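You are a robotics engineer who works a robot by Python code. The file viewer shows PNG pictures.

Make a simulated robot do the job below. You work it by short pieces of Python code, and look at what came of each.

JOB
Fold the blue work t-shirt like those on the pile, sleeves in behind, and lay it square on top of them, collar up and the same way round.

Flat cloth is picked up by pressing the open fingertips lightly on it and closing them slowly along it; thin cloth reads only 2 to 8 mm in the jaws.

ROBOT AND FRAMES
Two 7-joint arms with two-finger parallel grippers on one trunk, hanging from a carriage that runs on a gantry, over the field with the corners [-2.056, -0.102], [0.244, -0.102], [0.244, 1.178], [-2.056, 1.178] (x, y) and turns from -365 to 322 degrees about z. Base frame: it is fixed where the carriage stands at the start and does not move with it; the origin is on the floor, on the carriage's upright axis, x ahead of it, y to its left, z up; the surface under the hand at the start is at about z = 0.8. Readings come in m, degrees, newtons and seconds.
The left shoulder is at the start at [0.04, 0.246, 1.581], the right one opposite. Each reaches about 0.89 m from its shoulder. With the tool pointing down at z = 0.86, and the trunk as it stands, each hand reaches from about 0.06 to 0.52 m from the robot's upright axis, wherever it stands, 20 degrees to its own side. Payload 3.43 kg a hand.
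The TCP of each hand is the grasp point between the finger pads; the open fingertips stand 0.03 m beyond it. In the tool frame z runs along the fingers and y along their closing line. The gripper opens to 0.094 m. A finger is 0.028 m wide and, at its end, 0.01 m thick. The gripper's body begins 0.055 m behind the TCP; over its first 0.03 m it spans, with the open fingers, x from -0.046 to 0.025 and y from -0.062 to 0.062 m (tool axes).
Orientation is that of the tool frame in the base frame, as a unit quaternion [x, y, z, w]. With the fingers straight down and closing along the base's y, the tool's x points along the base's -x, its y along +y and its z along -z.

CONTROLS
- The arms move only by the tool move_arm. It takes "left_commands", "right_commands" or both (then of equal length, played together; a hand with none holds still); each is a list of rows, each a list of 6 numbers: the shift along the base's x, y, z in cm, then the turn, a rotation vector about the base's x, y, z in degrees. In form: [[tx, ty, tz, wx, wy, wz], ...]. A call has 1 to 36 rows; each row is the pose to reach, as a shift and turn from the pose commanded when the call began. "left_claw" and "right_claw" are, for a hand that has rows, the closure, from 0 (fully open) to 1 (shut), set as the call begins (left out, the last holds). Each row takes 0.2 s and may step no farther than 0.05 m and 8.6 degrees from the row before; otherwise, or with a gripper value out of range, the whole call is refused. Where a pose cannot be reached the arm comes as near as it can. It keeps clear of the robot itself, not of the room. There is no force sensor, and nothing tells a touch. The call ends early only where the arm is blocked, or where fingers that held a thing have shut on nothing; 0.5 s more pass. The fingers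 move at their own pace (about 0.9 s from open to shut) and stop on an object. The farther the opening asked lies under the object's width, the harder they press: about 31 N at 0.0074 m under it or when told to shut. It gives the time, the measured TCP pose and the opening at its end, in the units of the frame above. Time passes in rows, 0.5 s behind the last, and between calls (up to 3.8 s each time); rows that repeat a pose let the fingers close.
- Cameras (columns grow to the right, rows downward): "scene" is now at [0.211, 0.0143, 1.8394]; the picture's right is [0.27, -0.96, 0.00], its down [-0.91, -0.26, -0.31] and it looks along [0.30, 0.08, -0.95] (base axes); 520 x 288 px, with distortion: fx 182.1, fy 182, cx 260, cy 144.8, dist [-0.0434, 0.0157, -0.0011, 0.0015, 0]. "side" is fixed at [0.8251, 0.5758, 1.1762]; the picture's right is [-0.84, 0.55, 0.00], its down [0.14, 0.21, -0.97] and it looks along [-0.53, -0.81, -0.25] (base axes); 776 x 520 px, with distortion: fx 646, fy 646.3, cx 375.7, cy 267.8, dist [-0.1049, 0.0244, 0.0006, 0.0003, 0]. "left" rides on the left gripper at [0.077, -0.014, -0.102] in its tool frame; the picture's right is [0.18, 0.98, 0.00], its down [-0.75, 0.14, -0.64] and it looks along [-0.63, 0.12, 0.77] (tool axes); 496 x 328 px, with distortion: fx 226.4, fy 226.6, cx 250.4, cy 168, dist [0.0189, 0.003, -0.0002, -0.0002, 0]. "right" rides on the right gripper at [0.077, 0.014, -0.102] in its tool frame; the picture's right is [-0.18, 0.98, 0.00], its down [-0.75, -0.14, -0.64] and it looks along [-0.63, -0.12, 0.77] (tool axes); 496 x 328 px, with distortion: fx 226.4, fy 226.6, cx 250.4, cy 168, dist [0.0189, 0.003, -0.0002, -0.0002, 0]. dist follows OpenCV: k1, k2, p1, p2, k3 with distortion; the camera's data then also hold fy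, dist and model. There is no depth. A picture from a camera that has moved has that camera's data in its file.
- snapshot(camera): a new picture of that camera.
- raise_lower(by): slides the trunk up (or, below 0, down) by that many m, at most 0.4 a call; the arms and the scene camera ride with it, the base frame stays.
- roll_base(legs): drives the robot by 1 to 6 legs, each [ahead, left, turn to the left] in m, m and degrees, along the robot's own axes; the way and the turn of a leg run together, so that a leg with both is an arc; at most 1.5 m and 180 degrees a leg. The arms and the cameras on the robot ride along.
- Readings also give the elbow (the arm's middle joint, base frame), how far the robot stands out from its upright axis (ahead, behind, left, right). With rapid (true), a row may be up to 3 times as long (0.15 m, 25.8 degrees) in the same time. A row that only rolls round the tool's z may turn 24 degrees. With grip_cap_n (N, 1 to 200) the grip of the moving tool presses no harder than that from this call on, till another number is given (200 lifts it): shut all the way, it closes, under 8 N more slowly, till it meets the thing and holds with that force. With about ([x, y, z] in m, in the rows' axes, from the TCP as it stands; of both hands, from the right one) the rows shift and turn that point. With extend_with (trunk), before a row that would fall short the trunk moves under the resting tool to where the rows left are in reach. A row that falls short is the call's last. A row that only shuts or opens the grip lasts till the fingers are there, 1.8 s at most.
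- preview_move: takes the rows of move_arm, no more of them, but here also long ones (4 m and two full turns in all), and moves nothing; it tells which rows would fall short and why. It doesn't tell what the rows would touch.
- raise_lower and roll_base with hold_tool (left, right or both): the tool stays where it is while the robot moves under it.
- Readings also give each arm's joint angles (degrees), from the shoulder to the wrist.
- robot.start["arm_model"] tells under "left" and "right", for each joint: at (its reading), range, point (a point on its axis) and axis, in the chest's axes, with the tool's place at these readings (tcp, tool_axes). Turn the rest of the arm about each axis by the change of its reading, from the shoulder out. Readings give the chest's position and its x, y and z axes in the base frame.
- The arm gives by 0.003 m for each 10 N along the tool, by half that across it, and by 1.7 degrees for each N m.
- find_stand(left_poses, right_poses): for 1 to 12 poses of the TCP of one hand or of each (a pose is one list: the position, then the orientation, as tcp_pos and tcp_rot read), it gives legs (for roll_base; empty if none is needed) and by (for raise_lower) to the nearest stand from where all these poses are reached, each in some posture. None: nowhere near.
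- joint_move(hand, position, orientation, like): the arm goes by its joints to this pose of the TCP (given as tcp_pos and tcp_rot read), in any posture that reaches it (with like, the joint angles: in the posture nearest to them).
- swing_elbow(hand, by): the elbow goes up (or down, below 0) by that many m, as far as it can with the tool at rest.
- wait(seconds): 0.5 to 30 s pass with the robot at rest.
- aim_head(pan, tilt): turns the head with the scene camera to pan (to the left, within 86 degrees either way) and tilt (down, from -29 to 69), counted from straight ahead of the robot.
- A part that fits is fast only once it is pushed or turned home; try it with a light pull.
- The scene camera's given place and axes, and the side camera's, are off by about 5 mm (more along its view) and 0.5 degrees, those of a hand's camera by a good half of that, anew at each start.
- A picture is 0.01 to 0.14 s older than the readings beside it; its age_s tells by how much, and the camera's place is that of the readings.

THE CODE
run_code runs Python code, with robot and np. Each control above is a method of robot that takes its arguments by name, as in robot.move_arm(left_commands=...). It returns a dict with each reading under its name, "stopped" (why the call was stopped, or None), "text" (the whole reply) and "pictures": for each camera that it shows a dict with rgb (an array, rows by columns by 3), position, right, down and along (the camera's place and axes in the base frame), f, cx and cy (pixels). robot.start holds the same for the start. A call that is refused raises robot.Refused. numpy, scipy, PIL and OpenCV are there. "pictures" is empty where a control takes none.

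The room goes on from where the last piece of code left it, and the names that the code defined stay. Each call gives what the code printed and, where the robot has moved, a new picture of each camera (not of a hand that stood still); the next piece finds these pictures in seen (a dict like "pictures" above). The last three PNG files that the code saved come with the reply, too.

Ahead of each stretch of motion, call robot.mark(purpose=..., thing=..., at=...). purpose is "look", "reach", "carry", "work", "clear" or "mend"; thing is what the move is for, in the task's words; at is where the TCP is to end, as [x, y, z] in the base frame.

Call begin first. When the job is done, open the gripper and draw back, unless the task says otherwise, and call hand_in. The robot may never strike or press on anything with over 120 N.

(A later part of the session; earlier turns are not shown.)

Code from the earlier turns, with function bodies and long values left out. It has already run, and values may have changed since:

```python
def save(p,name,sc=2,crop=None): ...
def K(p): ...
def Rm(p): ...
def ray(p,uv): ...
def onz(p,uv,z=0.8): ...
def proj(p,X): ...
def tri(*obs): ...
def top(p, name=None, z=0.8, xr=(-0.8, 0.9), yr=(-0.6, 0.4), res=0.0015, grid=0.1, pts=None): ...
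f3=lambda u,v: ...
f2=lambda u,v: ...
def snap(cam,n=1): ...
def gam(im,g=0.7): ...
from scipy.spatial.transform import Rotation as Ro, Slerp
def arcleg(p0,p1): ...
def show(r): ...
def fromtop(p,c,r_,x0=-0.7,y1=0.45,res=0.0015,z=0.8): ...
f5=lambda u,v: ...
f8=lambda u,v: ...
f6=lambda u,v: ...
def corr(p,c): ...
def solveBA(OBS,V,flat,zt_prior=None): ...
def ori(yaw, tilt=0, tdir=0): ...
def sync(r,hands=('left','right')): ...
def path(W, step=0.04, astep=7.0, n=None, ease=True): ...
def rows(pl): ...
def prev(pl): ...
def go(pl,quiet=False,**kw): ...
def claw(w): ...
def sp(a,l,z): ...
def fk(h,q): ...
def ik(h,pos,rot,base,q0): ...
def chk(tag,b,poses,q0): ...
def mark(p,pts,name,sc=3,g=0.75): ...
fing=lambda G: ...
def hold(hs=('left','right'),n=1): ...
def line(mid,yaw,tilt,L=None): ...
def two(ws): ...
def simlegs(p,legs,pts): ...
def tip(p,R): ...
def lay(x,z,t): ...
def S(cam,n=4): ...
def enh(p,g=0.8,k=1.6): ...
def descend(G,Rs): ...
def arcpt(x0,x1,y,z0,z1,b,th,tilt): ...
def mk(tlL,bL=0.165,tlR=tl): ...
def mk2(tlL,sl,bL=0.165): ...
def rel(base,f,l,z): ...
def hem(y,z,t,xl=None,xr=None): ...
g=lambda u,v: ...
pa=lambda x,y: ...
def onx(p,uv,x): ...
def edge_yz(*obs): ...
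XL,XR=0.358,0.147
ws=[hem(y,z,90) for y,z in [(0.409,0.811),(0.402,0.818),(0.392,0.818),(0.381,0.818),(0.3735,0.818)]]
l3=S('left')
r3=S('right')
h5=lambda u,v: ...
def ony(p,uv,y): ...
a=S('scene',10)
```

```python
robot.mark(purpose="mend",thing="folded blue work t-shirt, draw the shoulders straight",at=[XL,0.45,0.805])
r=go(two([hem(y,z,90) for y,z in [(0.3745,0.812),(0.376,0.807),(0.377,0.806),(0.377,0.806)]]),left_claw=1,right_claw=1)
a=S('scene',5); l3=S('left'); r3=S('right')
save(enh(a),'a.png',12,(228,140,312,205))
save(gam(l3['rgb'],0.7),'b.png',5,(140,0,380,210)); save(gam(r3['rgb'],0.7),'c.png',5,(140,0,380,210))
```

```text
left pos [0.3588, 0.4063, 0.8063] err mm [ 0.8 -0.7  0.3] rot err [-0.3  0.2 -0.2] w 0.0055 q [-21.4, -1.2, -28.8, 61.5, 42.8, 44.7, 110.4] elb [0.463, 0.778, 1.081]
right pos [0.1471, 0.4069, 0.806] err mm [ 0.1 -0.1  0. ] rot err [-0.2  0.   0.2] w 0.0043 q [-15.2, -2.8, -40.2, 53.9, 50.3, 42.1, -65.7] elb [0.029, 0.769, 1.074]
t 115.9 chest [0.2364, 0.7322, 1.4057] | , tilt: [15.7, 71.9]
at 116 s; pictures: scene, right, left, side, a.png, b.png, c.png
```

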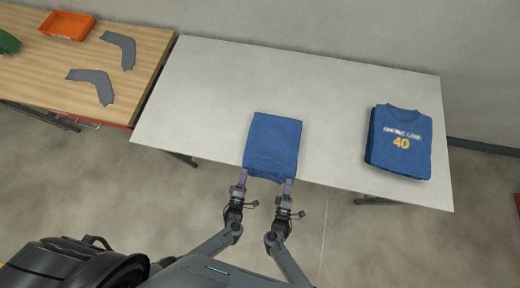

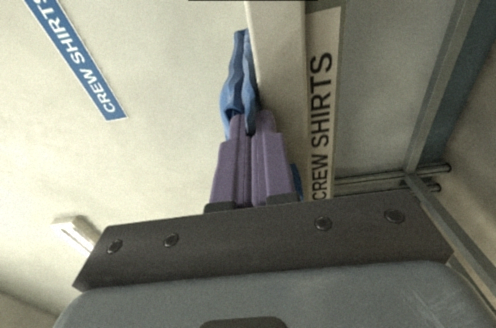

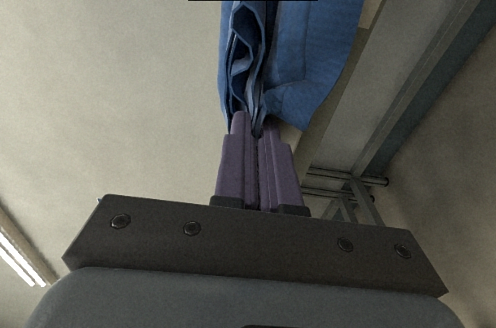

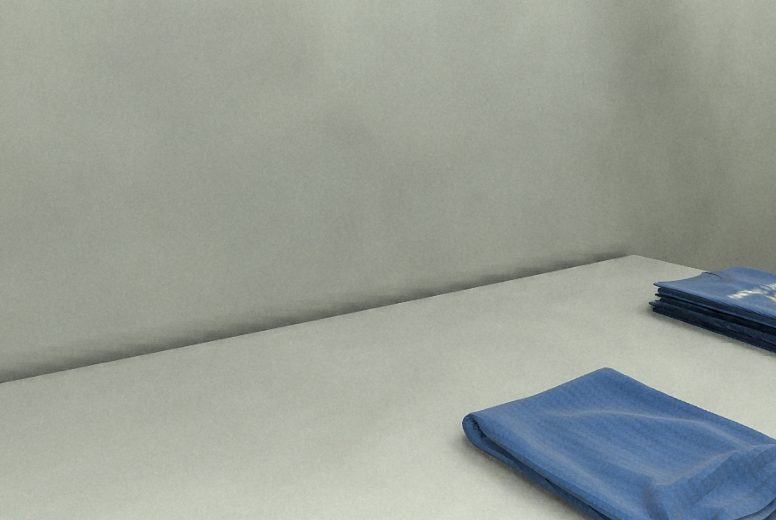

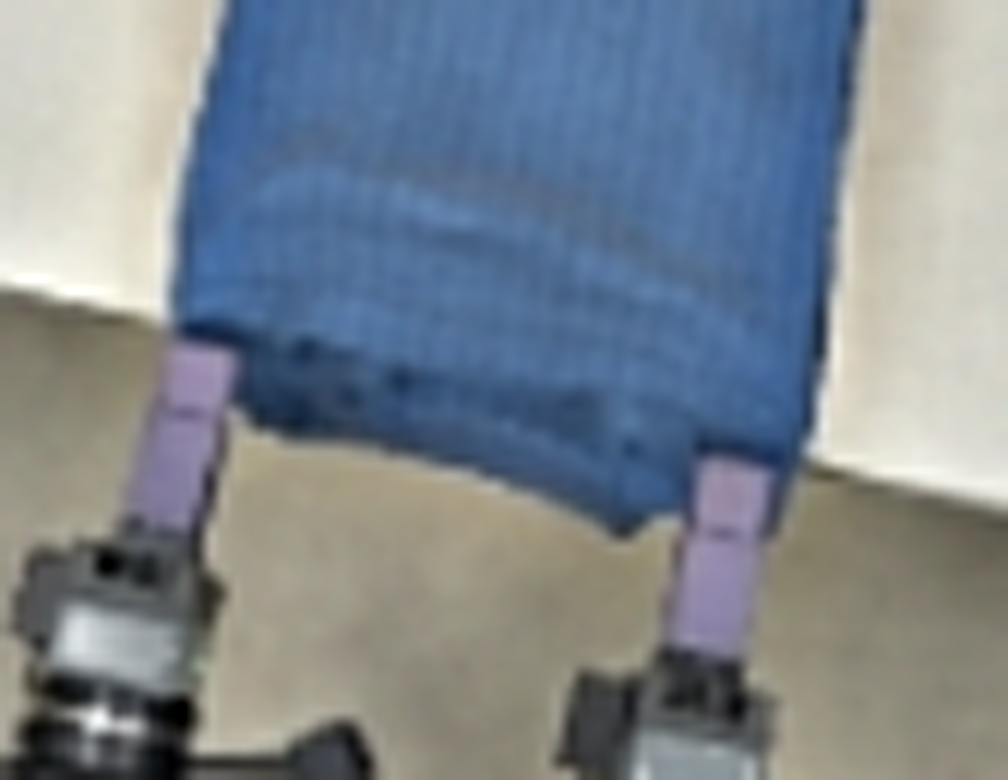

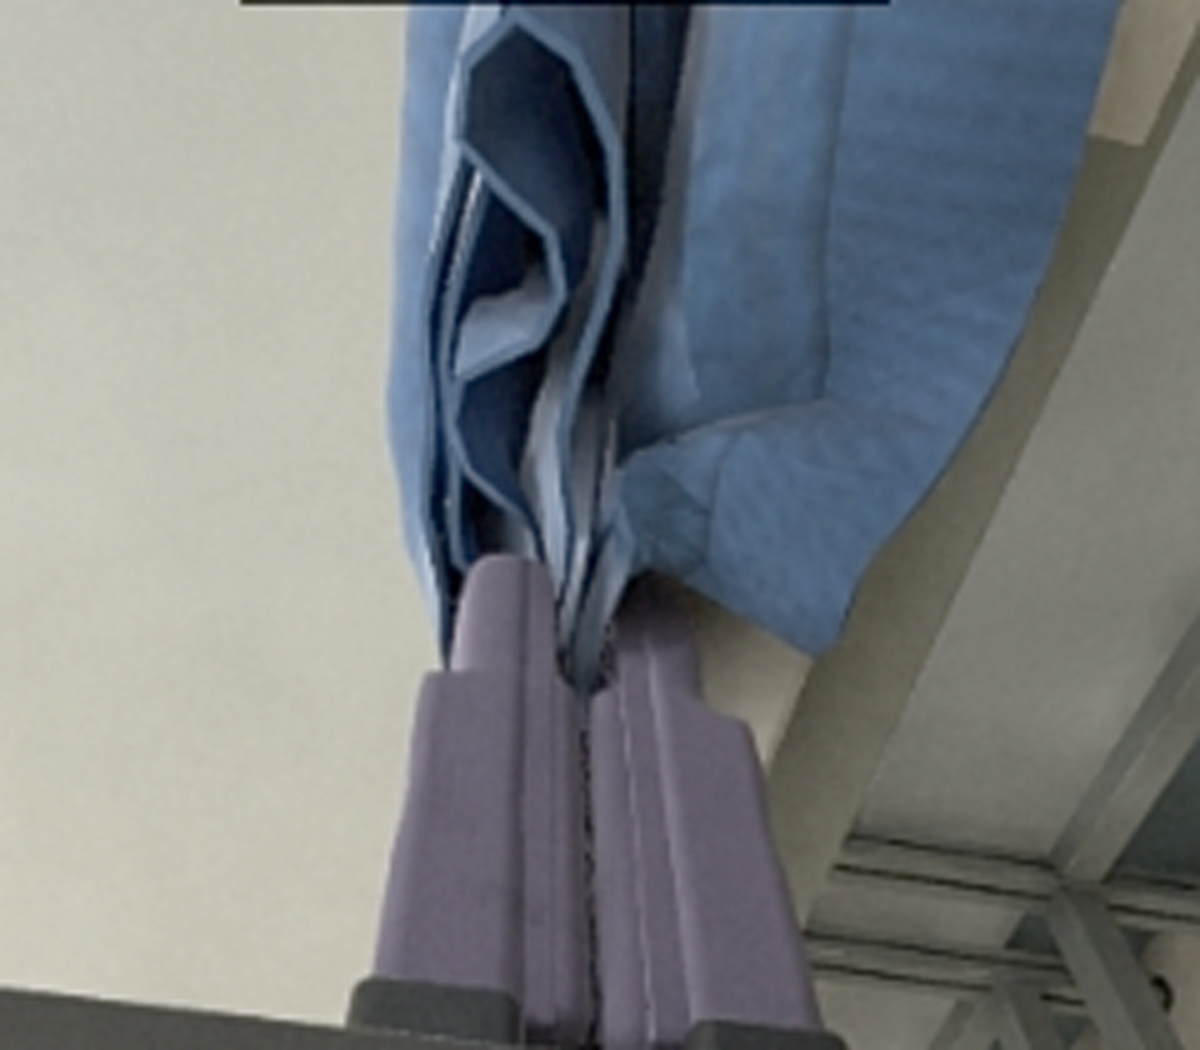

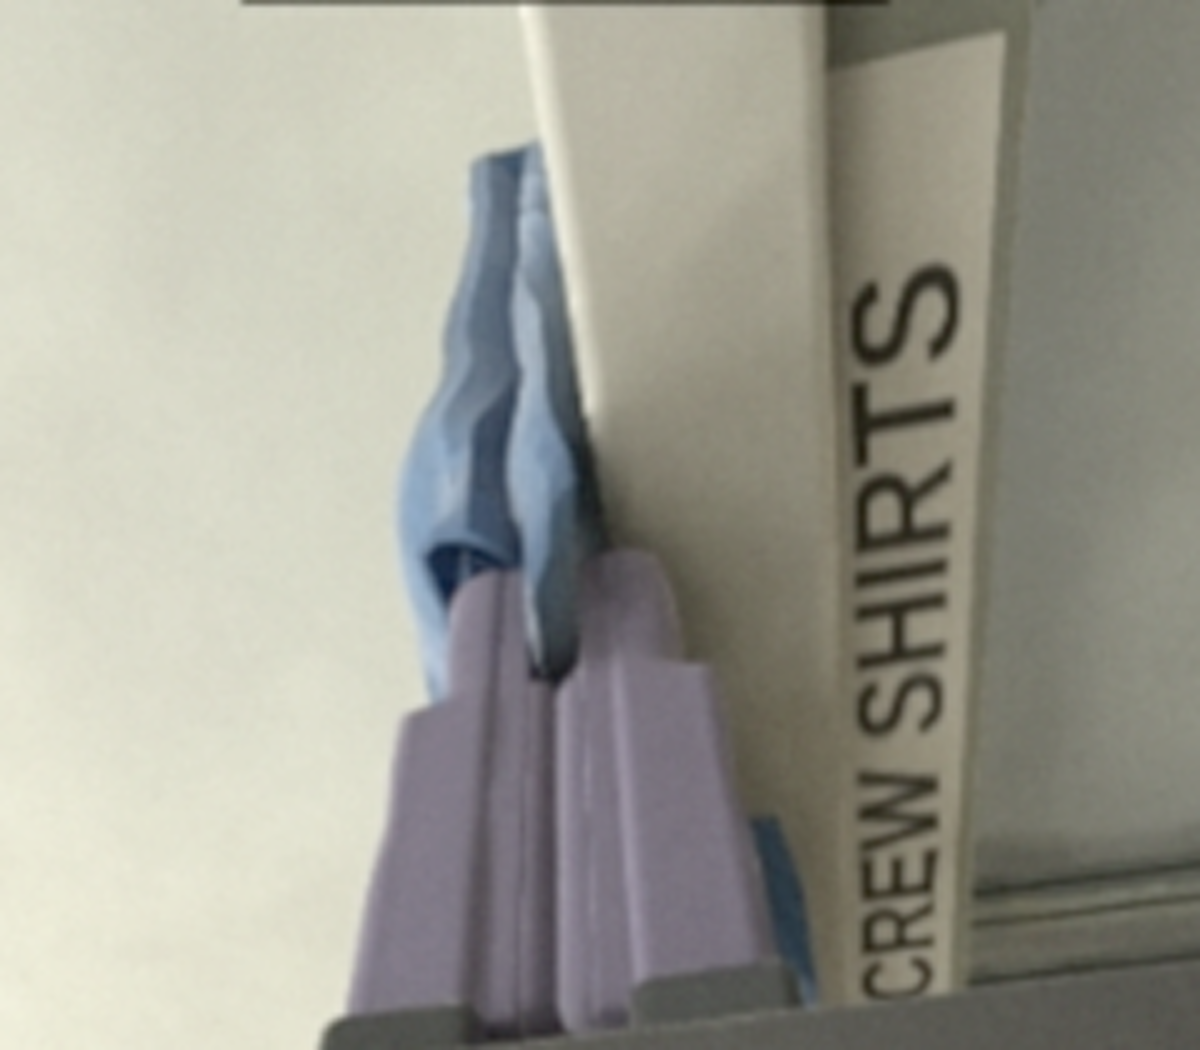

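```python
def hem2(yl,yr,z,t,zr=None): return hem(yl,z,t)[0],hem(yr,zr or z,t)[1]
r=go(two([hem2(0.377+0.038*k,0.377+0.030*k,0.806,90) for k in (0.2,0.5,0.8,1)]))
def look3():
    global a,l3,r3
    a=S('scene',6); l3=S('left'); r3=S('right')
    top(enh(a),'a.png',z=0.805,xr=(0.05,0.45),yr=(0.0,0.5),res=0.0005,grid=0.02)
    save(gam(l3['rgb'],0.7),'b.png',5,(140,0,380,210)); save(gam(r3['rgb'],0.7),'c.png',5,(140,0,380,210))
look3()
```

```text
left pos [0.3585, 0.4445, 0.8065] err mm [ 0.5 -0.5  0.5] rot err [-0.3  0.2 -0.2] w 0.0055 q [-25.7, -1.4, -28.7, 62.8, 43.7, 47.8, 110.5] elb [0.463, 0.802, 1.089]
right pos [0.1478, 0.4369, 0.8064] err mm [ 0.8 -0.1  0.4] rot err [-0.2  0.   0.2] w 0.0043 q [-18.6, -2.3, -40.8, 55.4, 51.8, 43.9, -65.4] elb [0.027, 0.788, 1.078]
t 117.3 chest [0.2364, 0.7321, 1.4057] | , tilt: [15.7, 71.9]
at 117 s; pictures: scene, right, left, side, a.png, b.png, c.png
```

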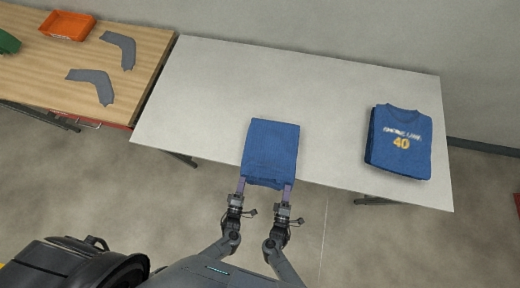

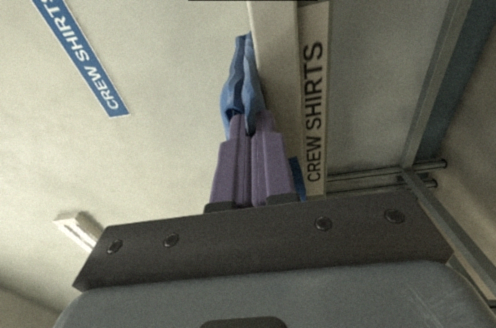

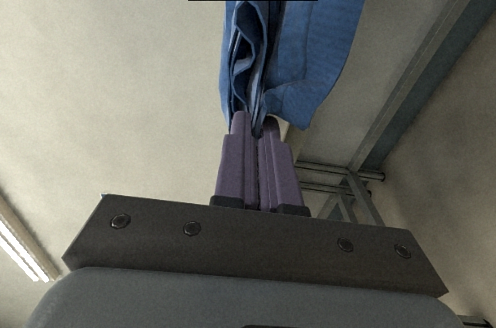

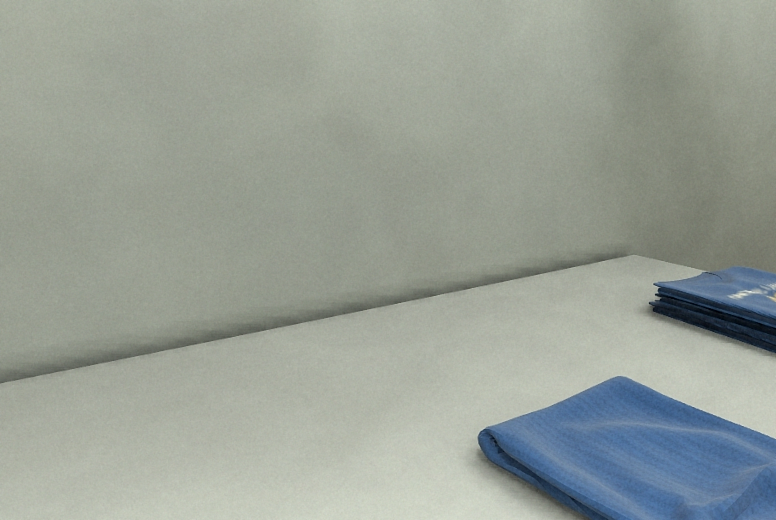

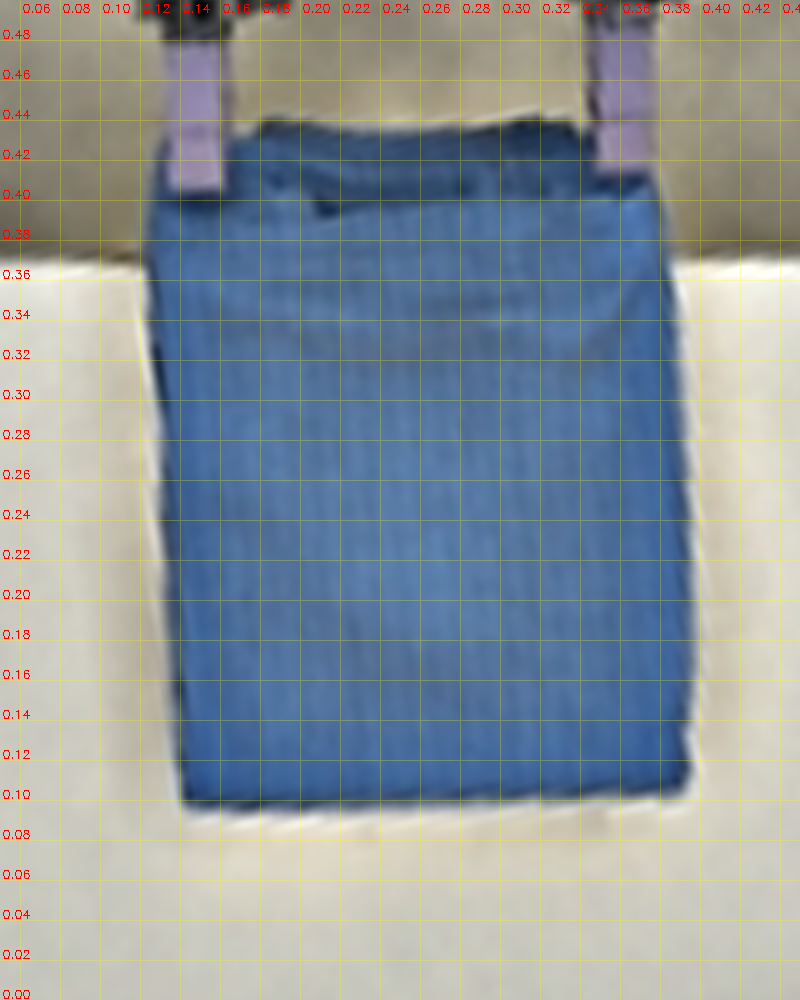

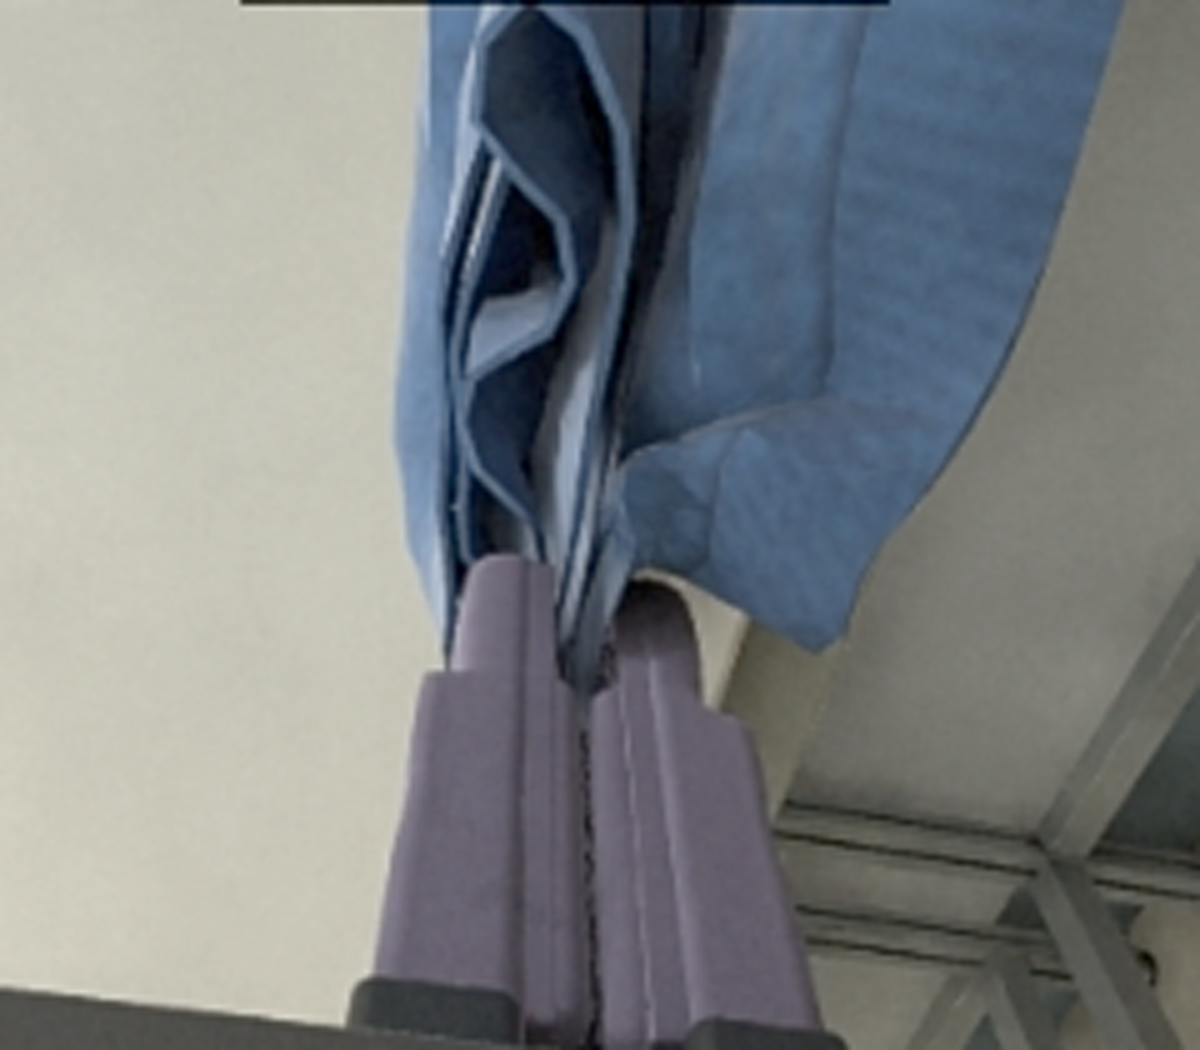

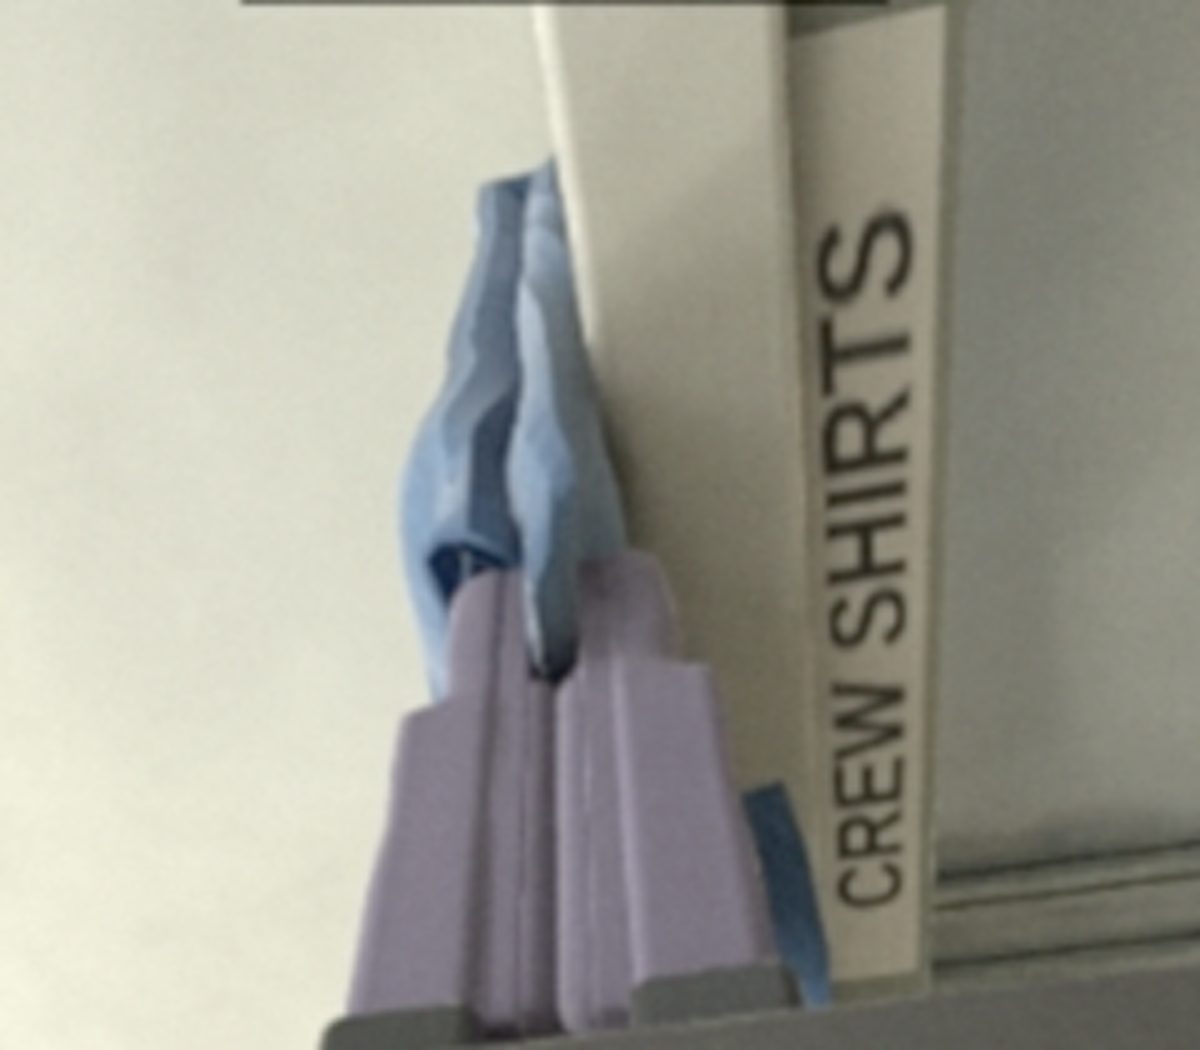

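```python
robot.mark(purpose="reach",thing="folded blue work t-shirt, shoulders and hem together",at=[XL,0.411,0.82])
ws=[hem2(yl,yr,z,t) for yl,yr,z,t in [(0.415,0.407,0.810,90),(0.415,0.407,0.814,88),(0.413,0.405,0.815,84),(0.404,0.397,0.815,80),(0.393,0.387,0.814,77),(0.383,0.377,0.814,75)]]
r=go(two(ws),left_claw=claw(0.056),right_claw=claw(0.056))
look3()
```

```text
left pos [0.3583, 0.4132, 0.8221] err mm [0.3 1.2 0.3] rot err [0.2 0.1 0.1] w 0.0562 q [-28.1, 7.0, -34.9, 83.1, 40.7, 17.7, 103.3] elb [0.511, 0.815, 1.095]
right pos [0.1469, 0.407, 0.822] err mm [-0.1  1.   0.2] rot err [-0.   0.  -0.2] w 0.0558 q [-20.2, 6.7, -46.5, 77.4, 45.9, 14.5, -75.2] elb [-0.024, 0.803, 1.08]
t 119.1 chest [0.2362, 0.7325, 1.4055] | , tilt: [15.7, 71.9]
at 119 s; pictures: scene, right, left, side, a.png, b.png, c.png
```

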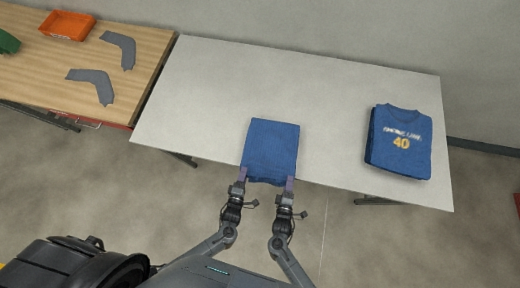

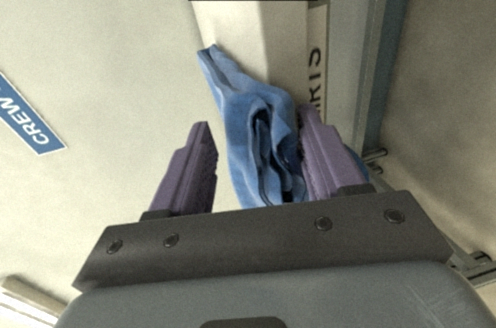

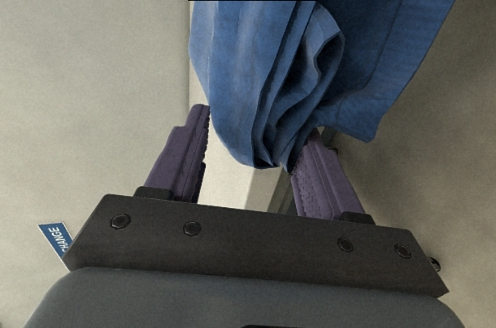

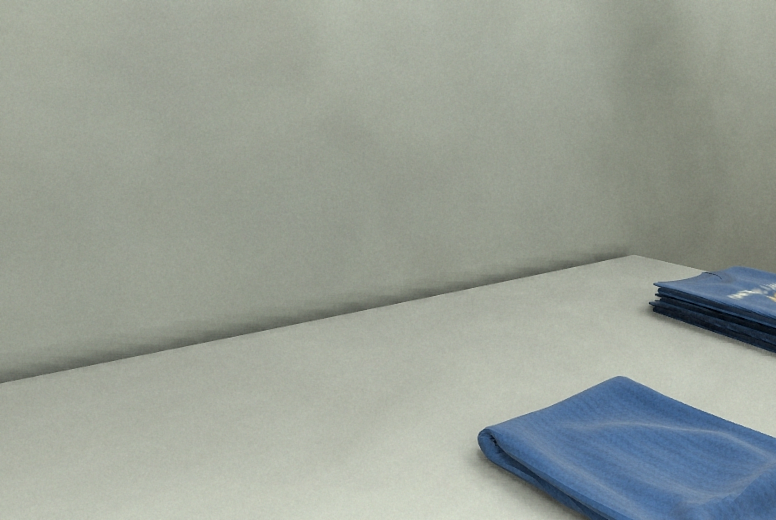

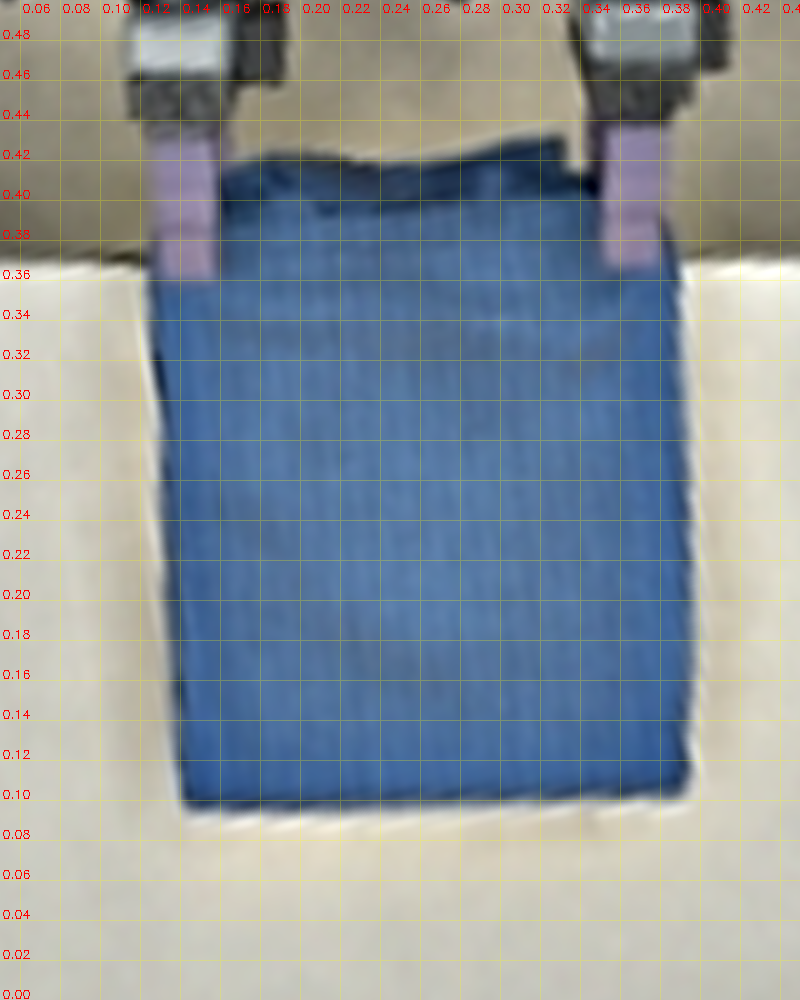

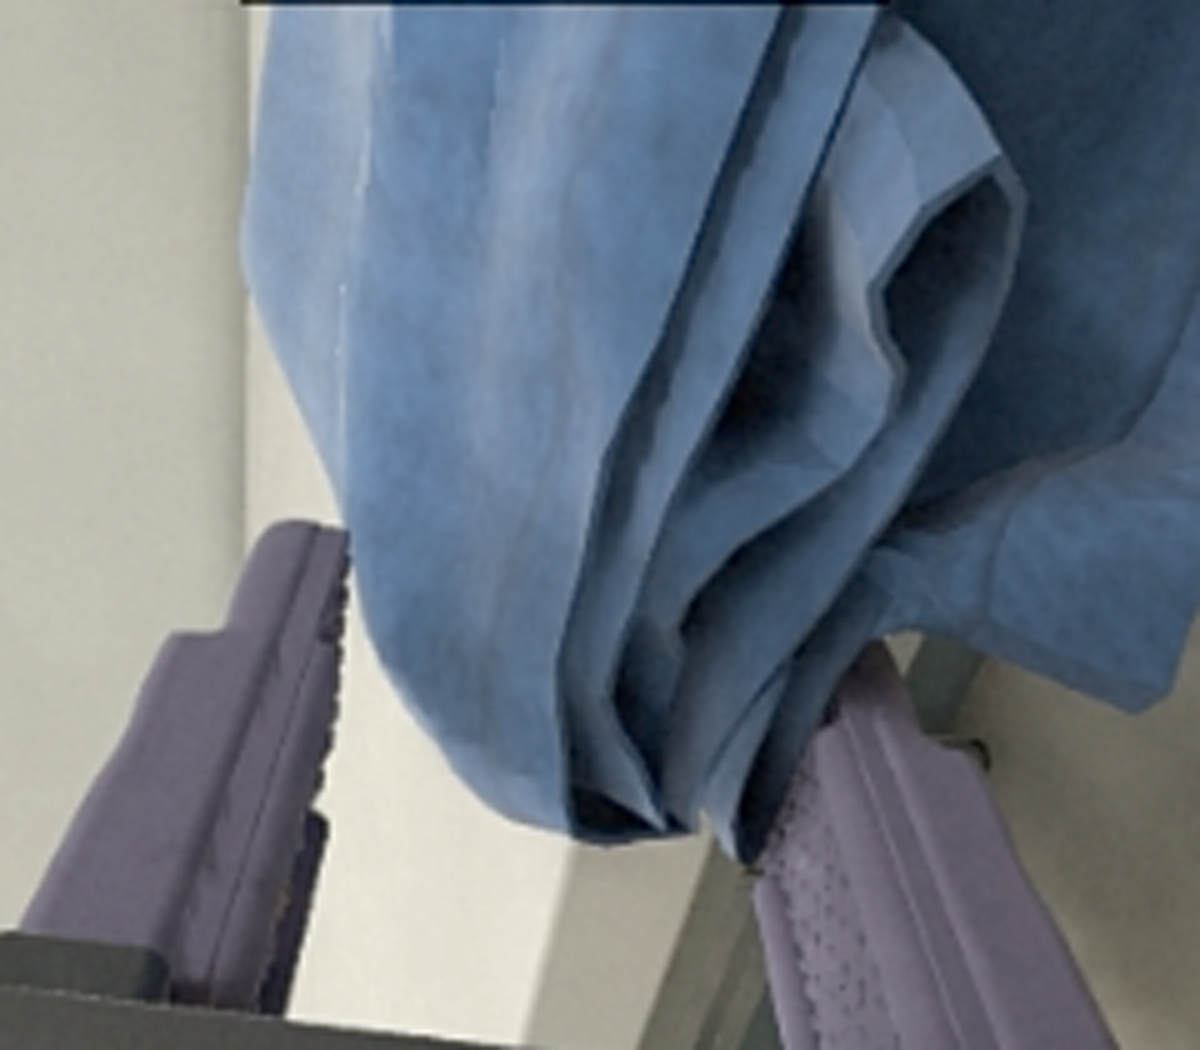

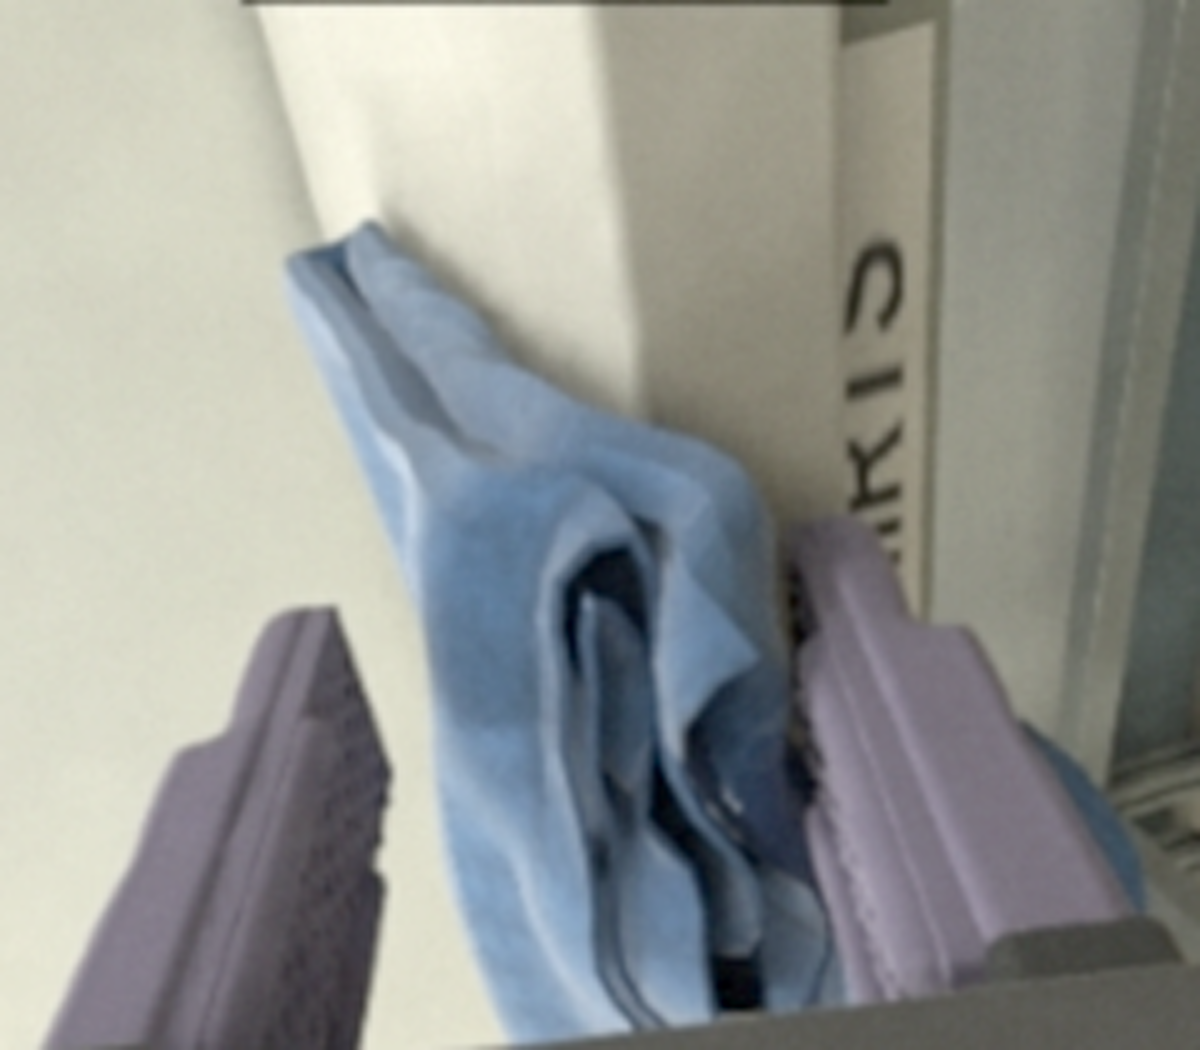

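```python
robot.mark(purpose="work",thing="folded blue work t-shirt, grip the collar end",at=[XL,0.411,0.816])
r=go(two([hem2(0.382,0.3765,z,75) for z in (0.812,0.809,0.808,0.808,0.808)]),left_claw=1,right_claw=1)
look3()
```

```text
left pos [0.3586, 0.411, 0.8161] err mm [0.6 0.  0.3] rot err [-0.   0.2  0. ] w 0.0082 q [-27.4, 6.4, -34.5, 81.3, 40.3, 18.6, 103.8] elb [0.507, 0.811, 1.093]
right pos [0.1477, 0.4056, 0.8162] err mm [0.7 0.1 0.4] rot err [-0.  0. -0.] w 0.0086 q [-19.7, 6.2, -46.2, 75.8, 45.6, 15.1, -74.7] elb [-0.021, 0.8, 1.079]
t 121.1 chest [0.2364, 0.7323, 1.4055] | , tilt: [15.7, 71.9]
at 122 s; pictures: scene, right, left, side, a.png, b.png, c.png
```

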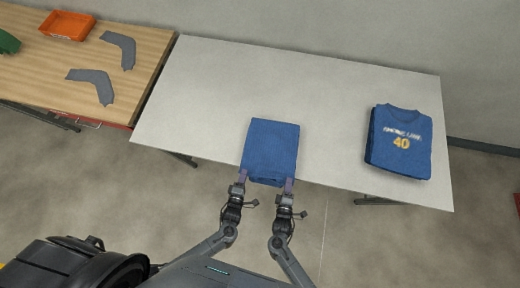

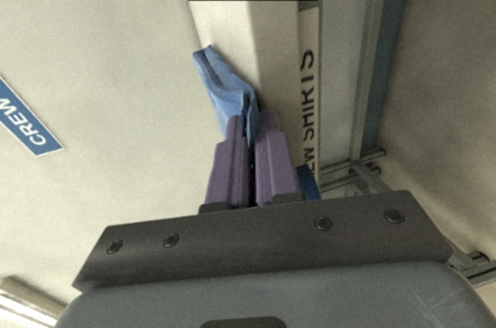

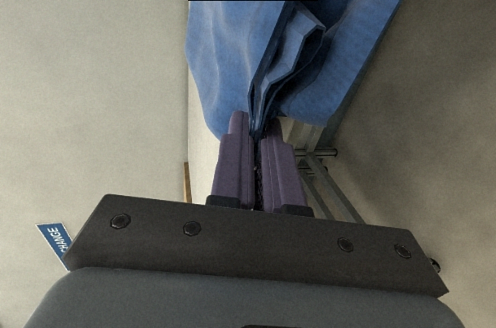

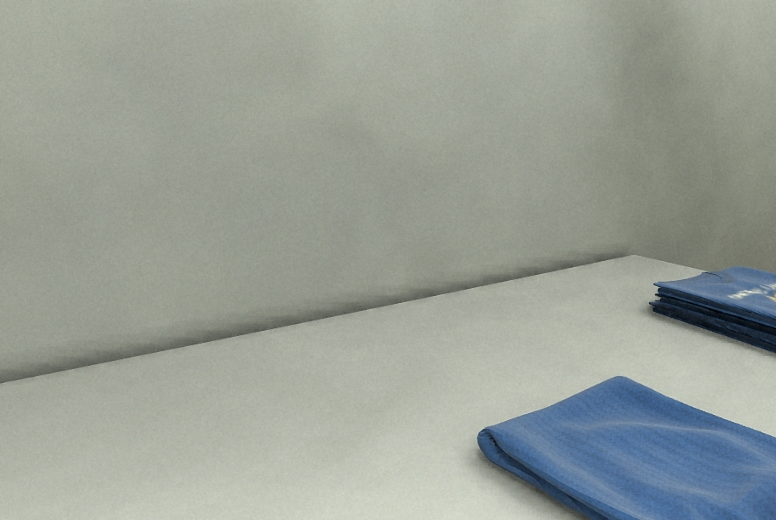

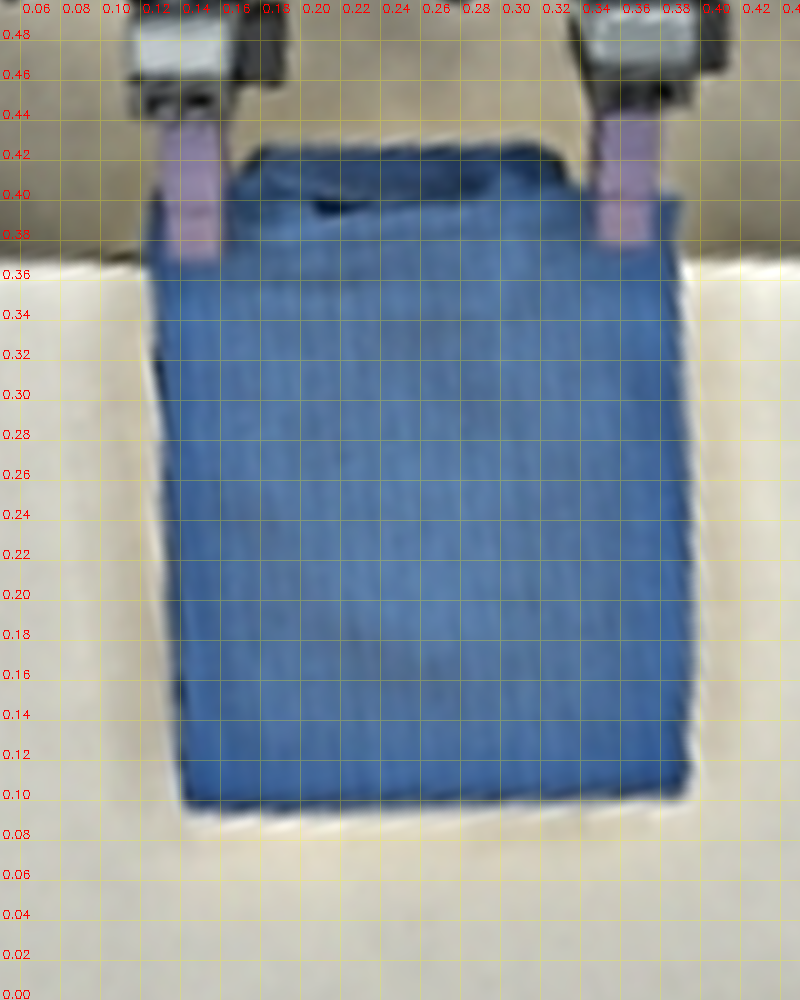

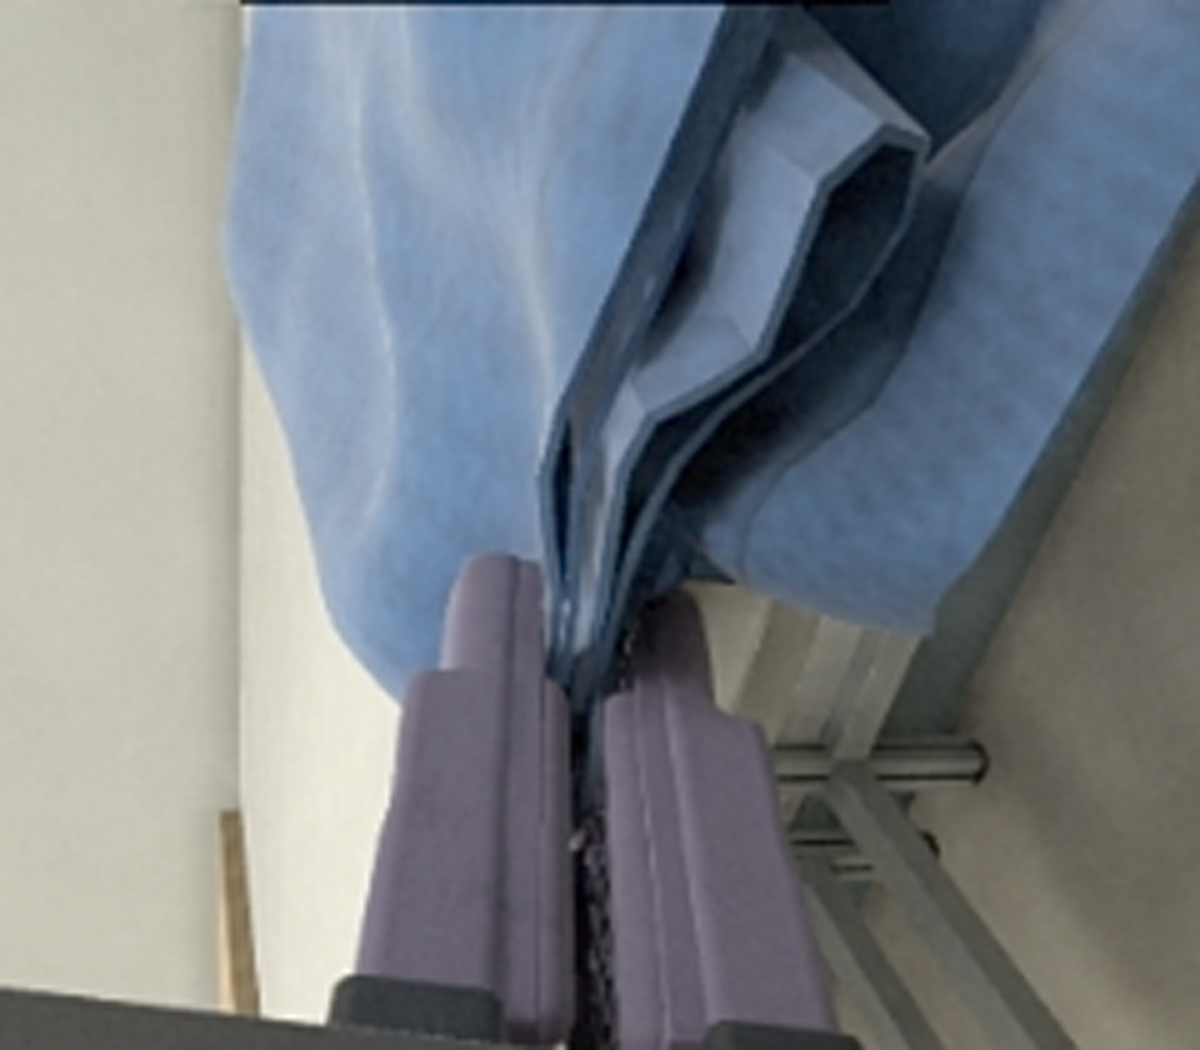

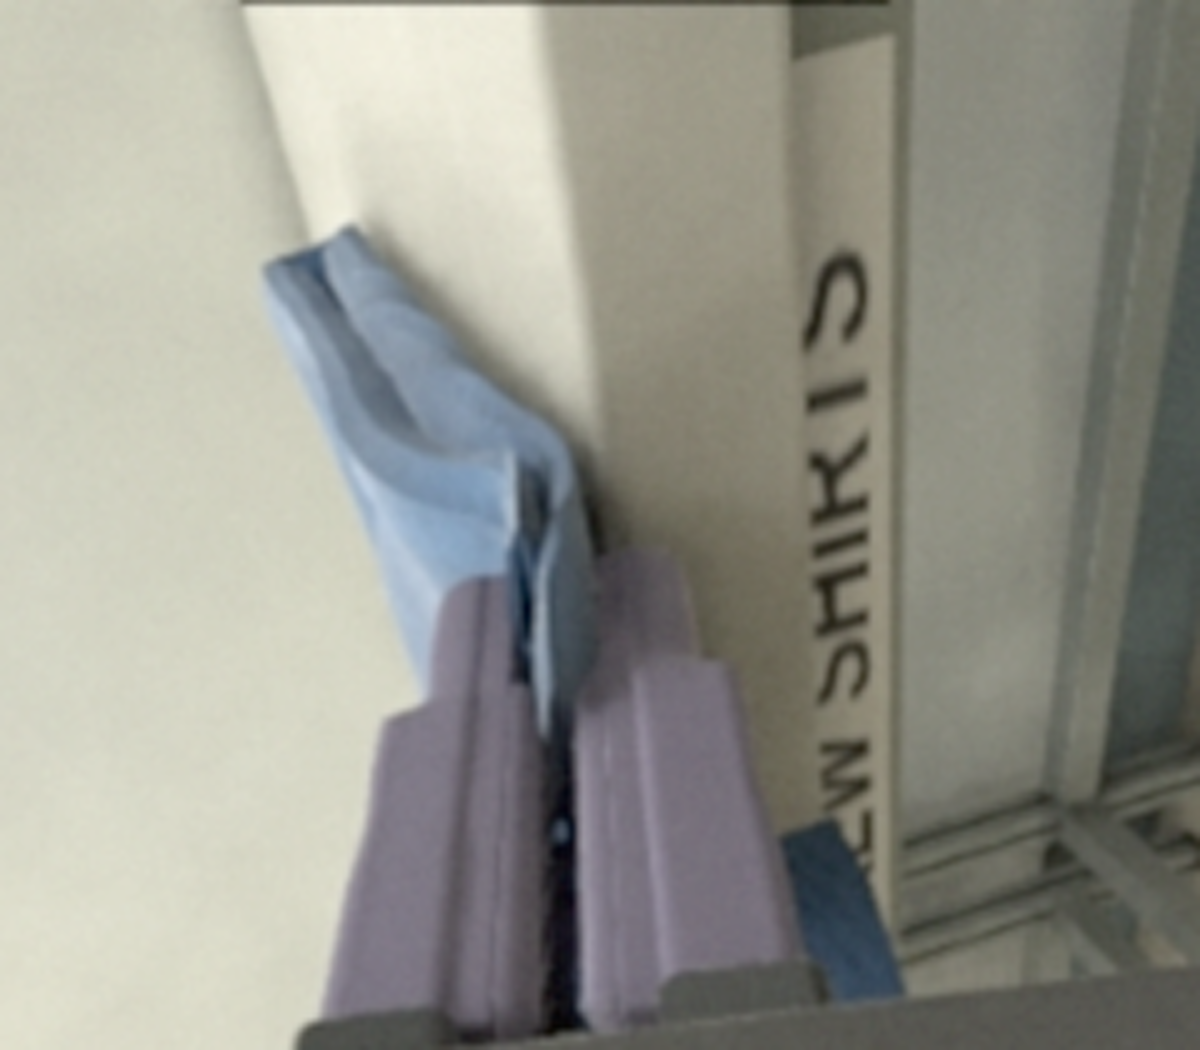

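```python
def hem3(y,z,t,dy=0): return hem(y+dy,z,t)[0],hem(y-dy,z,t)[1]
for ws in ([hem3(0.372,0.835,68,0.003),hem3(0.31,0.92,48,0.002),hem3(0.25,1.0,32),hem3(0.235,1.05,26)],
           [hem3(0.365,0.835,68,0.003),hem3(0.28,0.92,50,0.002),hem3(0.21,1.0,36),hem3(0.19,1.06,28)]):
    pl=path(two(ws),step=0.025); q=prev(pl)
    for h in pl:
        qq=np.array(r[h+'_joint angles'])
        for i,(p,R) in enumerate(pl[h]):
            qq,e,el=ik(h,p,R,np.array([0.2364,0.7321,1.405,-93.0]),qq)
        print(h,qq.round(0),round(e,1),el.round(2))
# pile frame
PC=np.array([-0.331,0.25,0]); PN=np.array([-0.3465,-0.1045,0]); e_=(PN-PC)/np.linalg.norm(PN-PC); pyaw=np.degrees(np.arctan2(e_[1],e_[0])); n_=np.array([-e_[1],e_[0],0]); print(pyaw,n_)
HS=(XL-XR)/2
def pile(s_,z,t,lat=-0.004,dyaw=0):
    R=ori(pyaw+90+dyaw,t,pyaw+dyaw); c=PC+e_*s_+n_*lat+[0,0,z]; n2=Ro.from_euler('z',dyaw,degrees=True).apply(n_)
    return tip(c+n2*HS,R),tip(c-n2*HS,R)
q4={'left':np.array([10,0,-25,110,38,-100,80.]),'right':np.array([15,3,-30,105,-11,-100,-51.])}
for b,s_,z,t in [([-0.305,0.69,1.505,-93],0,1.16,25),([-0.305,0.69,1.505,-93],0.14,1.0,0),([-0.327,0.31,1.505,-93],0.14,1.0,0),([-0.327,0.31,1.505,-93],0.28,0.875,-45),([-0.327,0.31,1.505,-93],0.33,0.90,-45)]:
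    w=pile(s_,z,t); q4=chk('s%.2f'%s_,b,{'left':w[0],'right':w[1]},q4)
```

```text
every row is in reach
left [  28.   27.  -57.  117.   69. -107.   84.] 0.0 [0.6  0.51 1.14]
right [  37.   18.  -67.  108.   75. -108. -100.] 0.0 [-0.1   0.5   1.15]
every row is in reach
left [  25.   19.  -45.  111.   59. -102.   81.] 0.0 [0.56 0.52 1.12]
right [  32.   10.  -54.  102.   64. -101. -103.] 0.0 [-0.06  0.51  1.13]
-92.50358053330245 [ 0.999  -0.0437  0.    ]
s0.00 left [  17.   22.  -48.  126.   29. -106.  113.] 0.0 [0.04 0.52 1.2 ]
s0.00 right [   3.    7.  -25.  127.  -10. -105.  -55.] 0.0 [-0.58  0.62  1.17]
s0.14 left [ 29.  -8. -15.  63.  12. -94.  95.] 0.0 [-0.13  0.45  1.23]
s0.14 right [ 29.  -7. -10.  64. -11. -94. -67.] 0.0 [-0.52  0.47  1.23]
s0.14 left [-18.  25. -47. 129.  17. -99. 125.] 0.0 [0.04 0.33 1.2 ]
s0.14 right [-27.  16. -31. 130.  -9. -98. -46.] 0.0 [-0.65  0.41  1.2 ]
s0.28 left [  21.  -11.   -6.   44.    5. -110.   98.] 0.0 [-0.16  0.12  1.21]
s0.28 right [  21.  -11.   -2.   43.   -8. -110.  -71.] 0.0 [-0.52  0.13  1.21]
s0.33 left [  32.  -12.   -4.   32.    4. -108.   98.] 0.0 [-0.16  0.06  1.24]
s0.33 right [  33.  -11.   -1.   30.   -7. -108.  -73.] 0.0 [-0.52  0.07  1.24]
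at 122 s; pictures: scene, side
```

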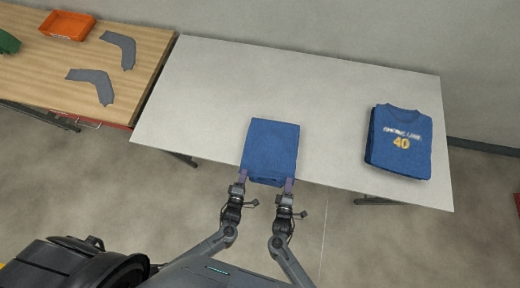

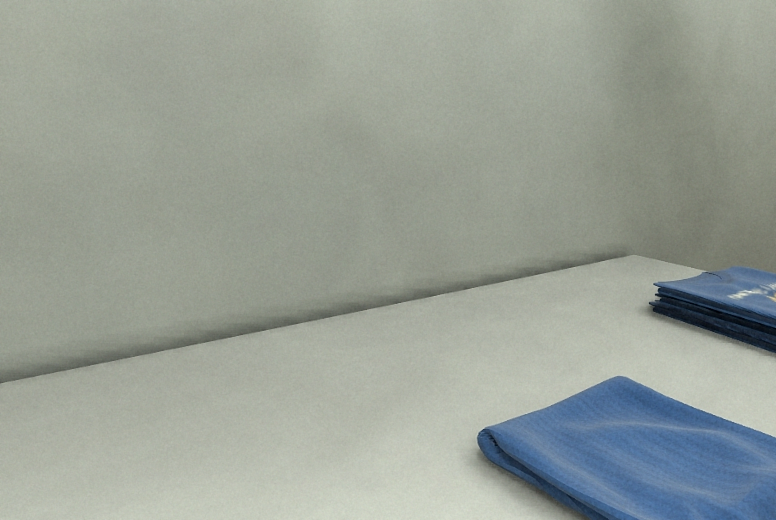

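```python
ws=[hem3(0.374,0.835,68,0.003),hem3(0.315,0.92,48,0.002),hem3(0.26,1.0,32),hem3(0.245,1.055,26)]
pl=path(two(ws),step=0.025); q=prev(pl); assert 'every row is in reach' in q['text']
robot.mark(purpose="carry",thing="folded blue work t-shirt",at=[XL,0.258,1.2])
r=go(pl)
assert min(r['left_grip_width'],r['right_grip_width'])>0.006
r=robot.raise_lower(by=0.115); sync(r); show(r)
```

```text
every row is in reach
left pos [0.3584, 0.2582, 1.0819] err mm [ 0.4  0.  -0.1] rot err [-0.   0.1 -0.2] w 0.0078 q [18.1, 23.4, -44.4, 121.3, 45.6, -104.0, 95.7] elb [0.588, 0.553, 1.109]
right pos [0.147, 0.259, 1.0824] err mm [0.  0.8 0.4] rot err [-0.2  0.1  0.2] w 0.0082 q [25.1, 16.0, -53.3, 114.3, 44.8, -103.3, -82.2] elb [-0.089, 0.551, 1.112]
t 126.8 chest [0.2363, 0.7324, 1.4053] | , tilt: [15.7, 71.9]
stopped None
t 128.9
left_tcp_pos [0.3587, 0.2585, 1.1963]
left_tcp_rot [0.002, 0.974, -0.226, -0.001]
left_grip_width 0.0078
left_joint angles [18.4, 23.7, -45.0, 121.2, 46.7, -103.8, 95.3]
left_elbow [0.59, 0.552, 1.225]
right_tcp_pos [0.1475, 0.2586, 1.1963]
right_tcp_rot [-0.001, 0.974, -0.225, -0.001]
right_grip_width 0.0082
right_joint angles [25.5, 16.0, -53.7, 113.8, 45.9, -103.6, -82.9]
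right_elbow [-0.089, 0.549, 1.229]
robot x, y, heading [0.2354, 0.7269, -93.0]
chest position [0.2364, 0.7324, 1.5208]
stands out [0.5, 0.09, 0.44, 0.39]
at 129 s; pictures: scene, right, left, side
```

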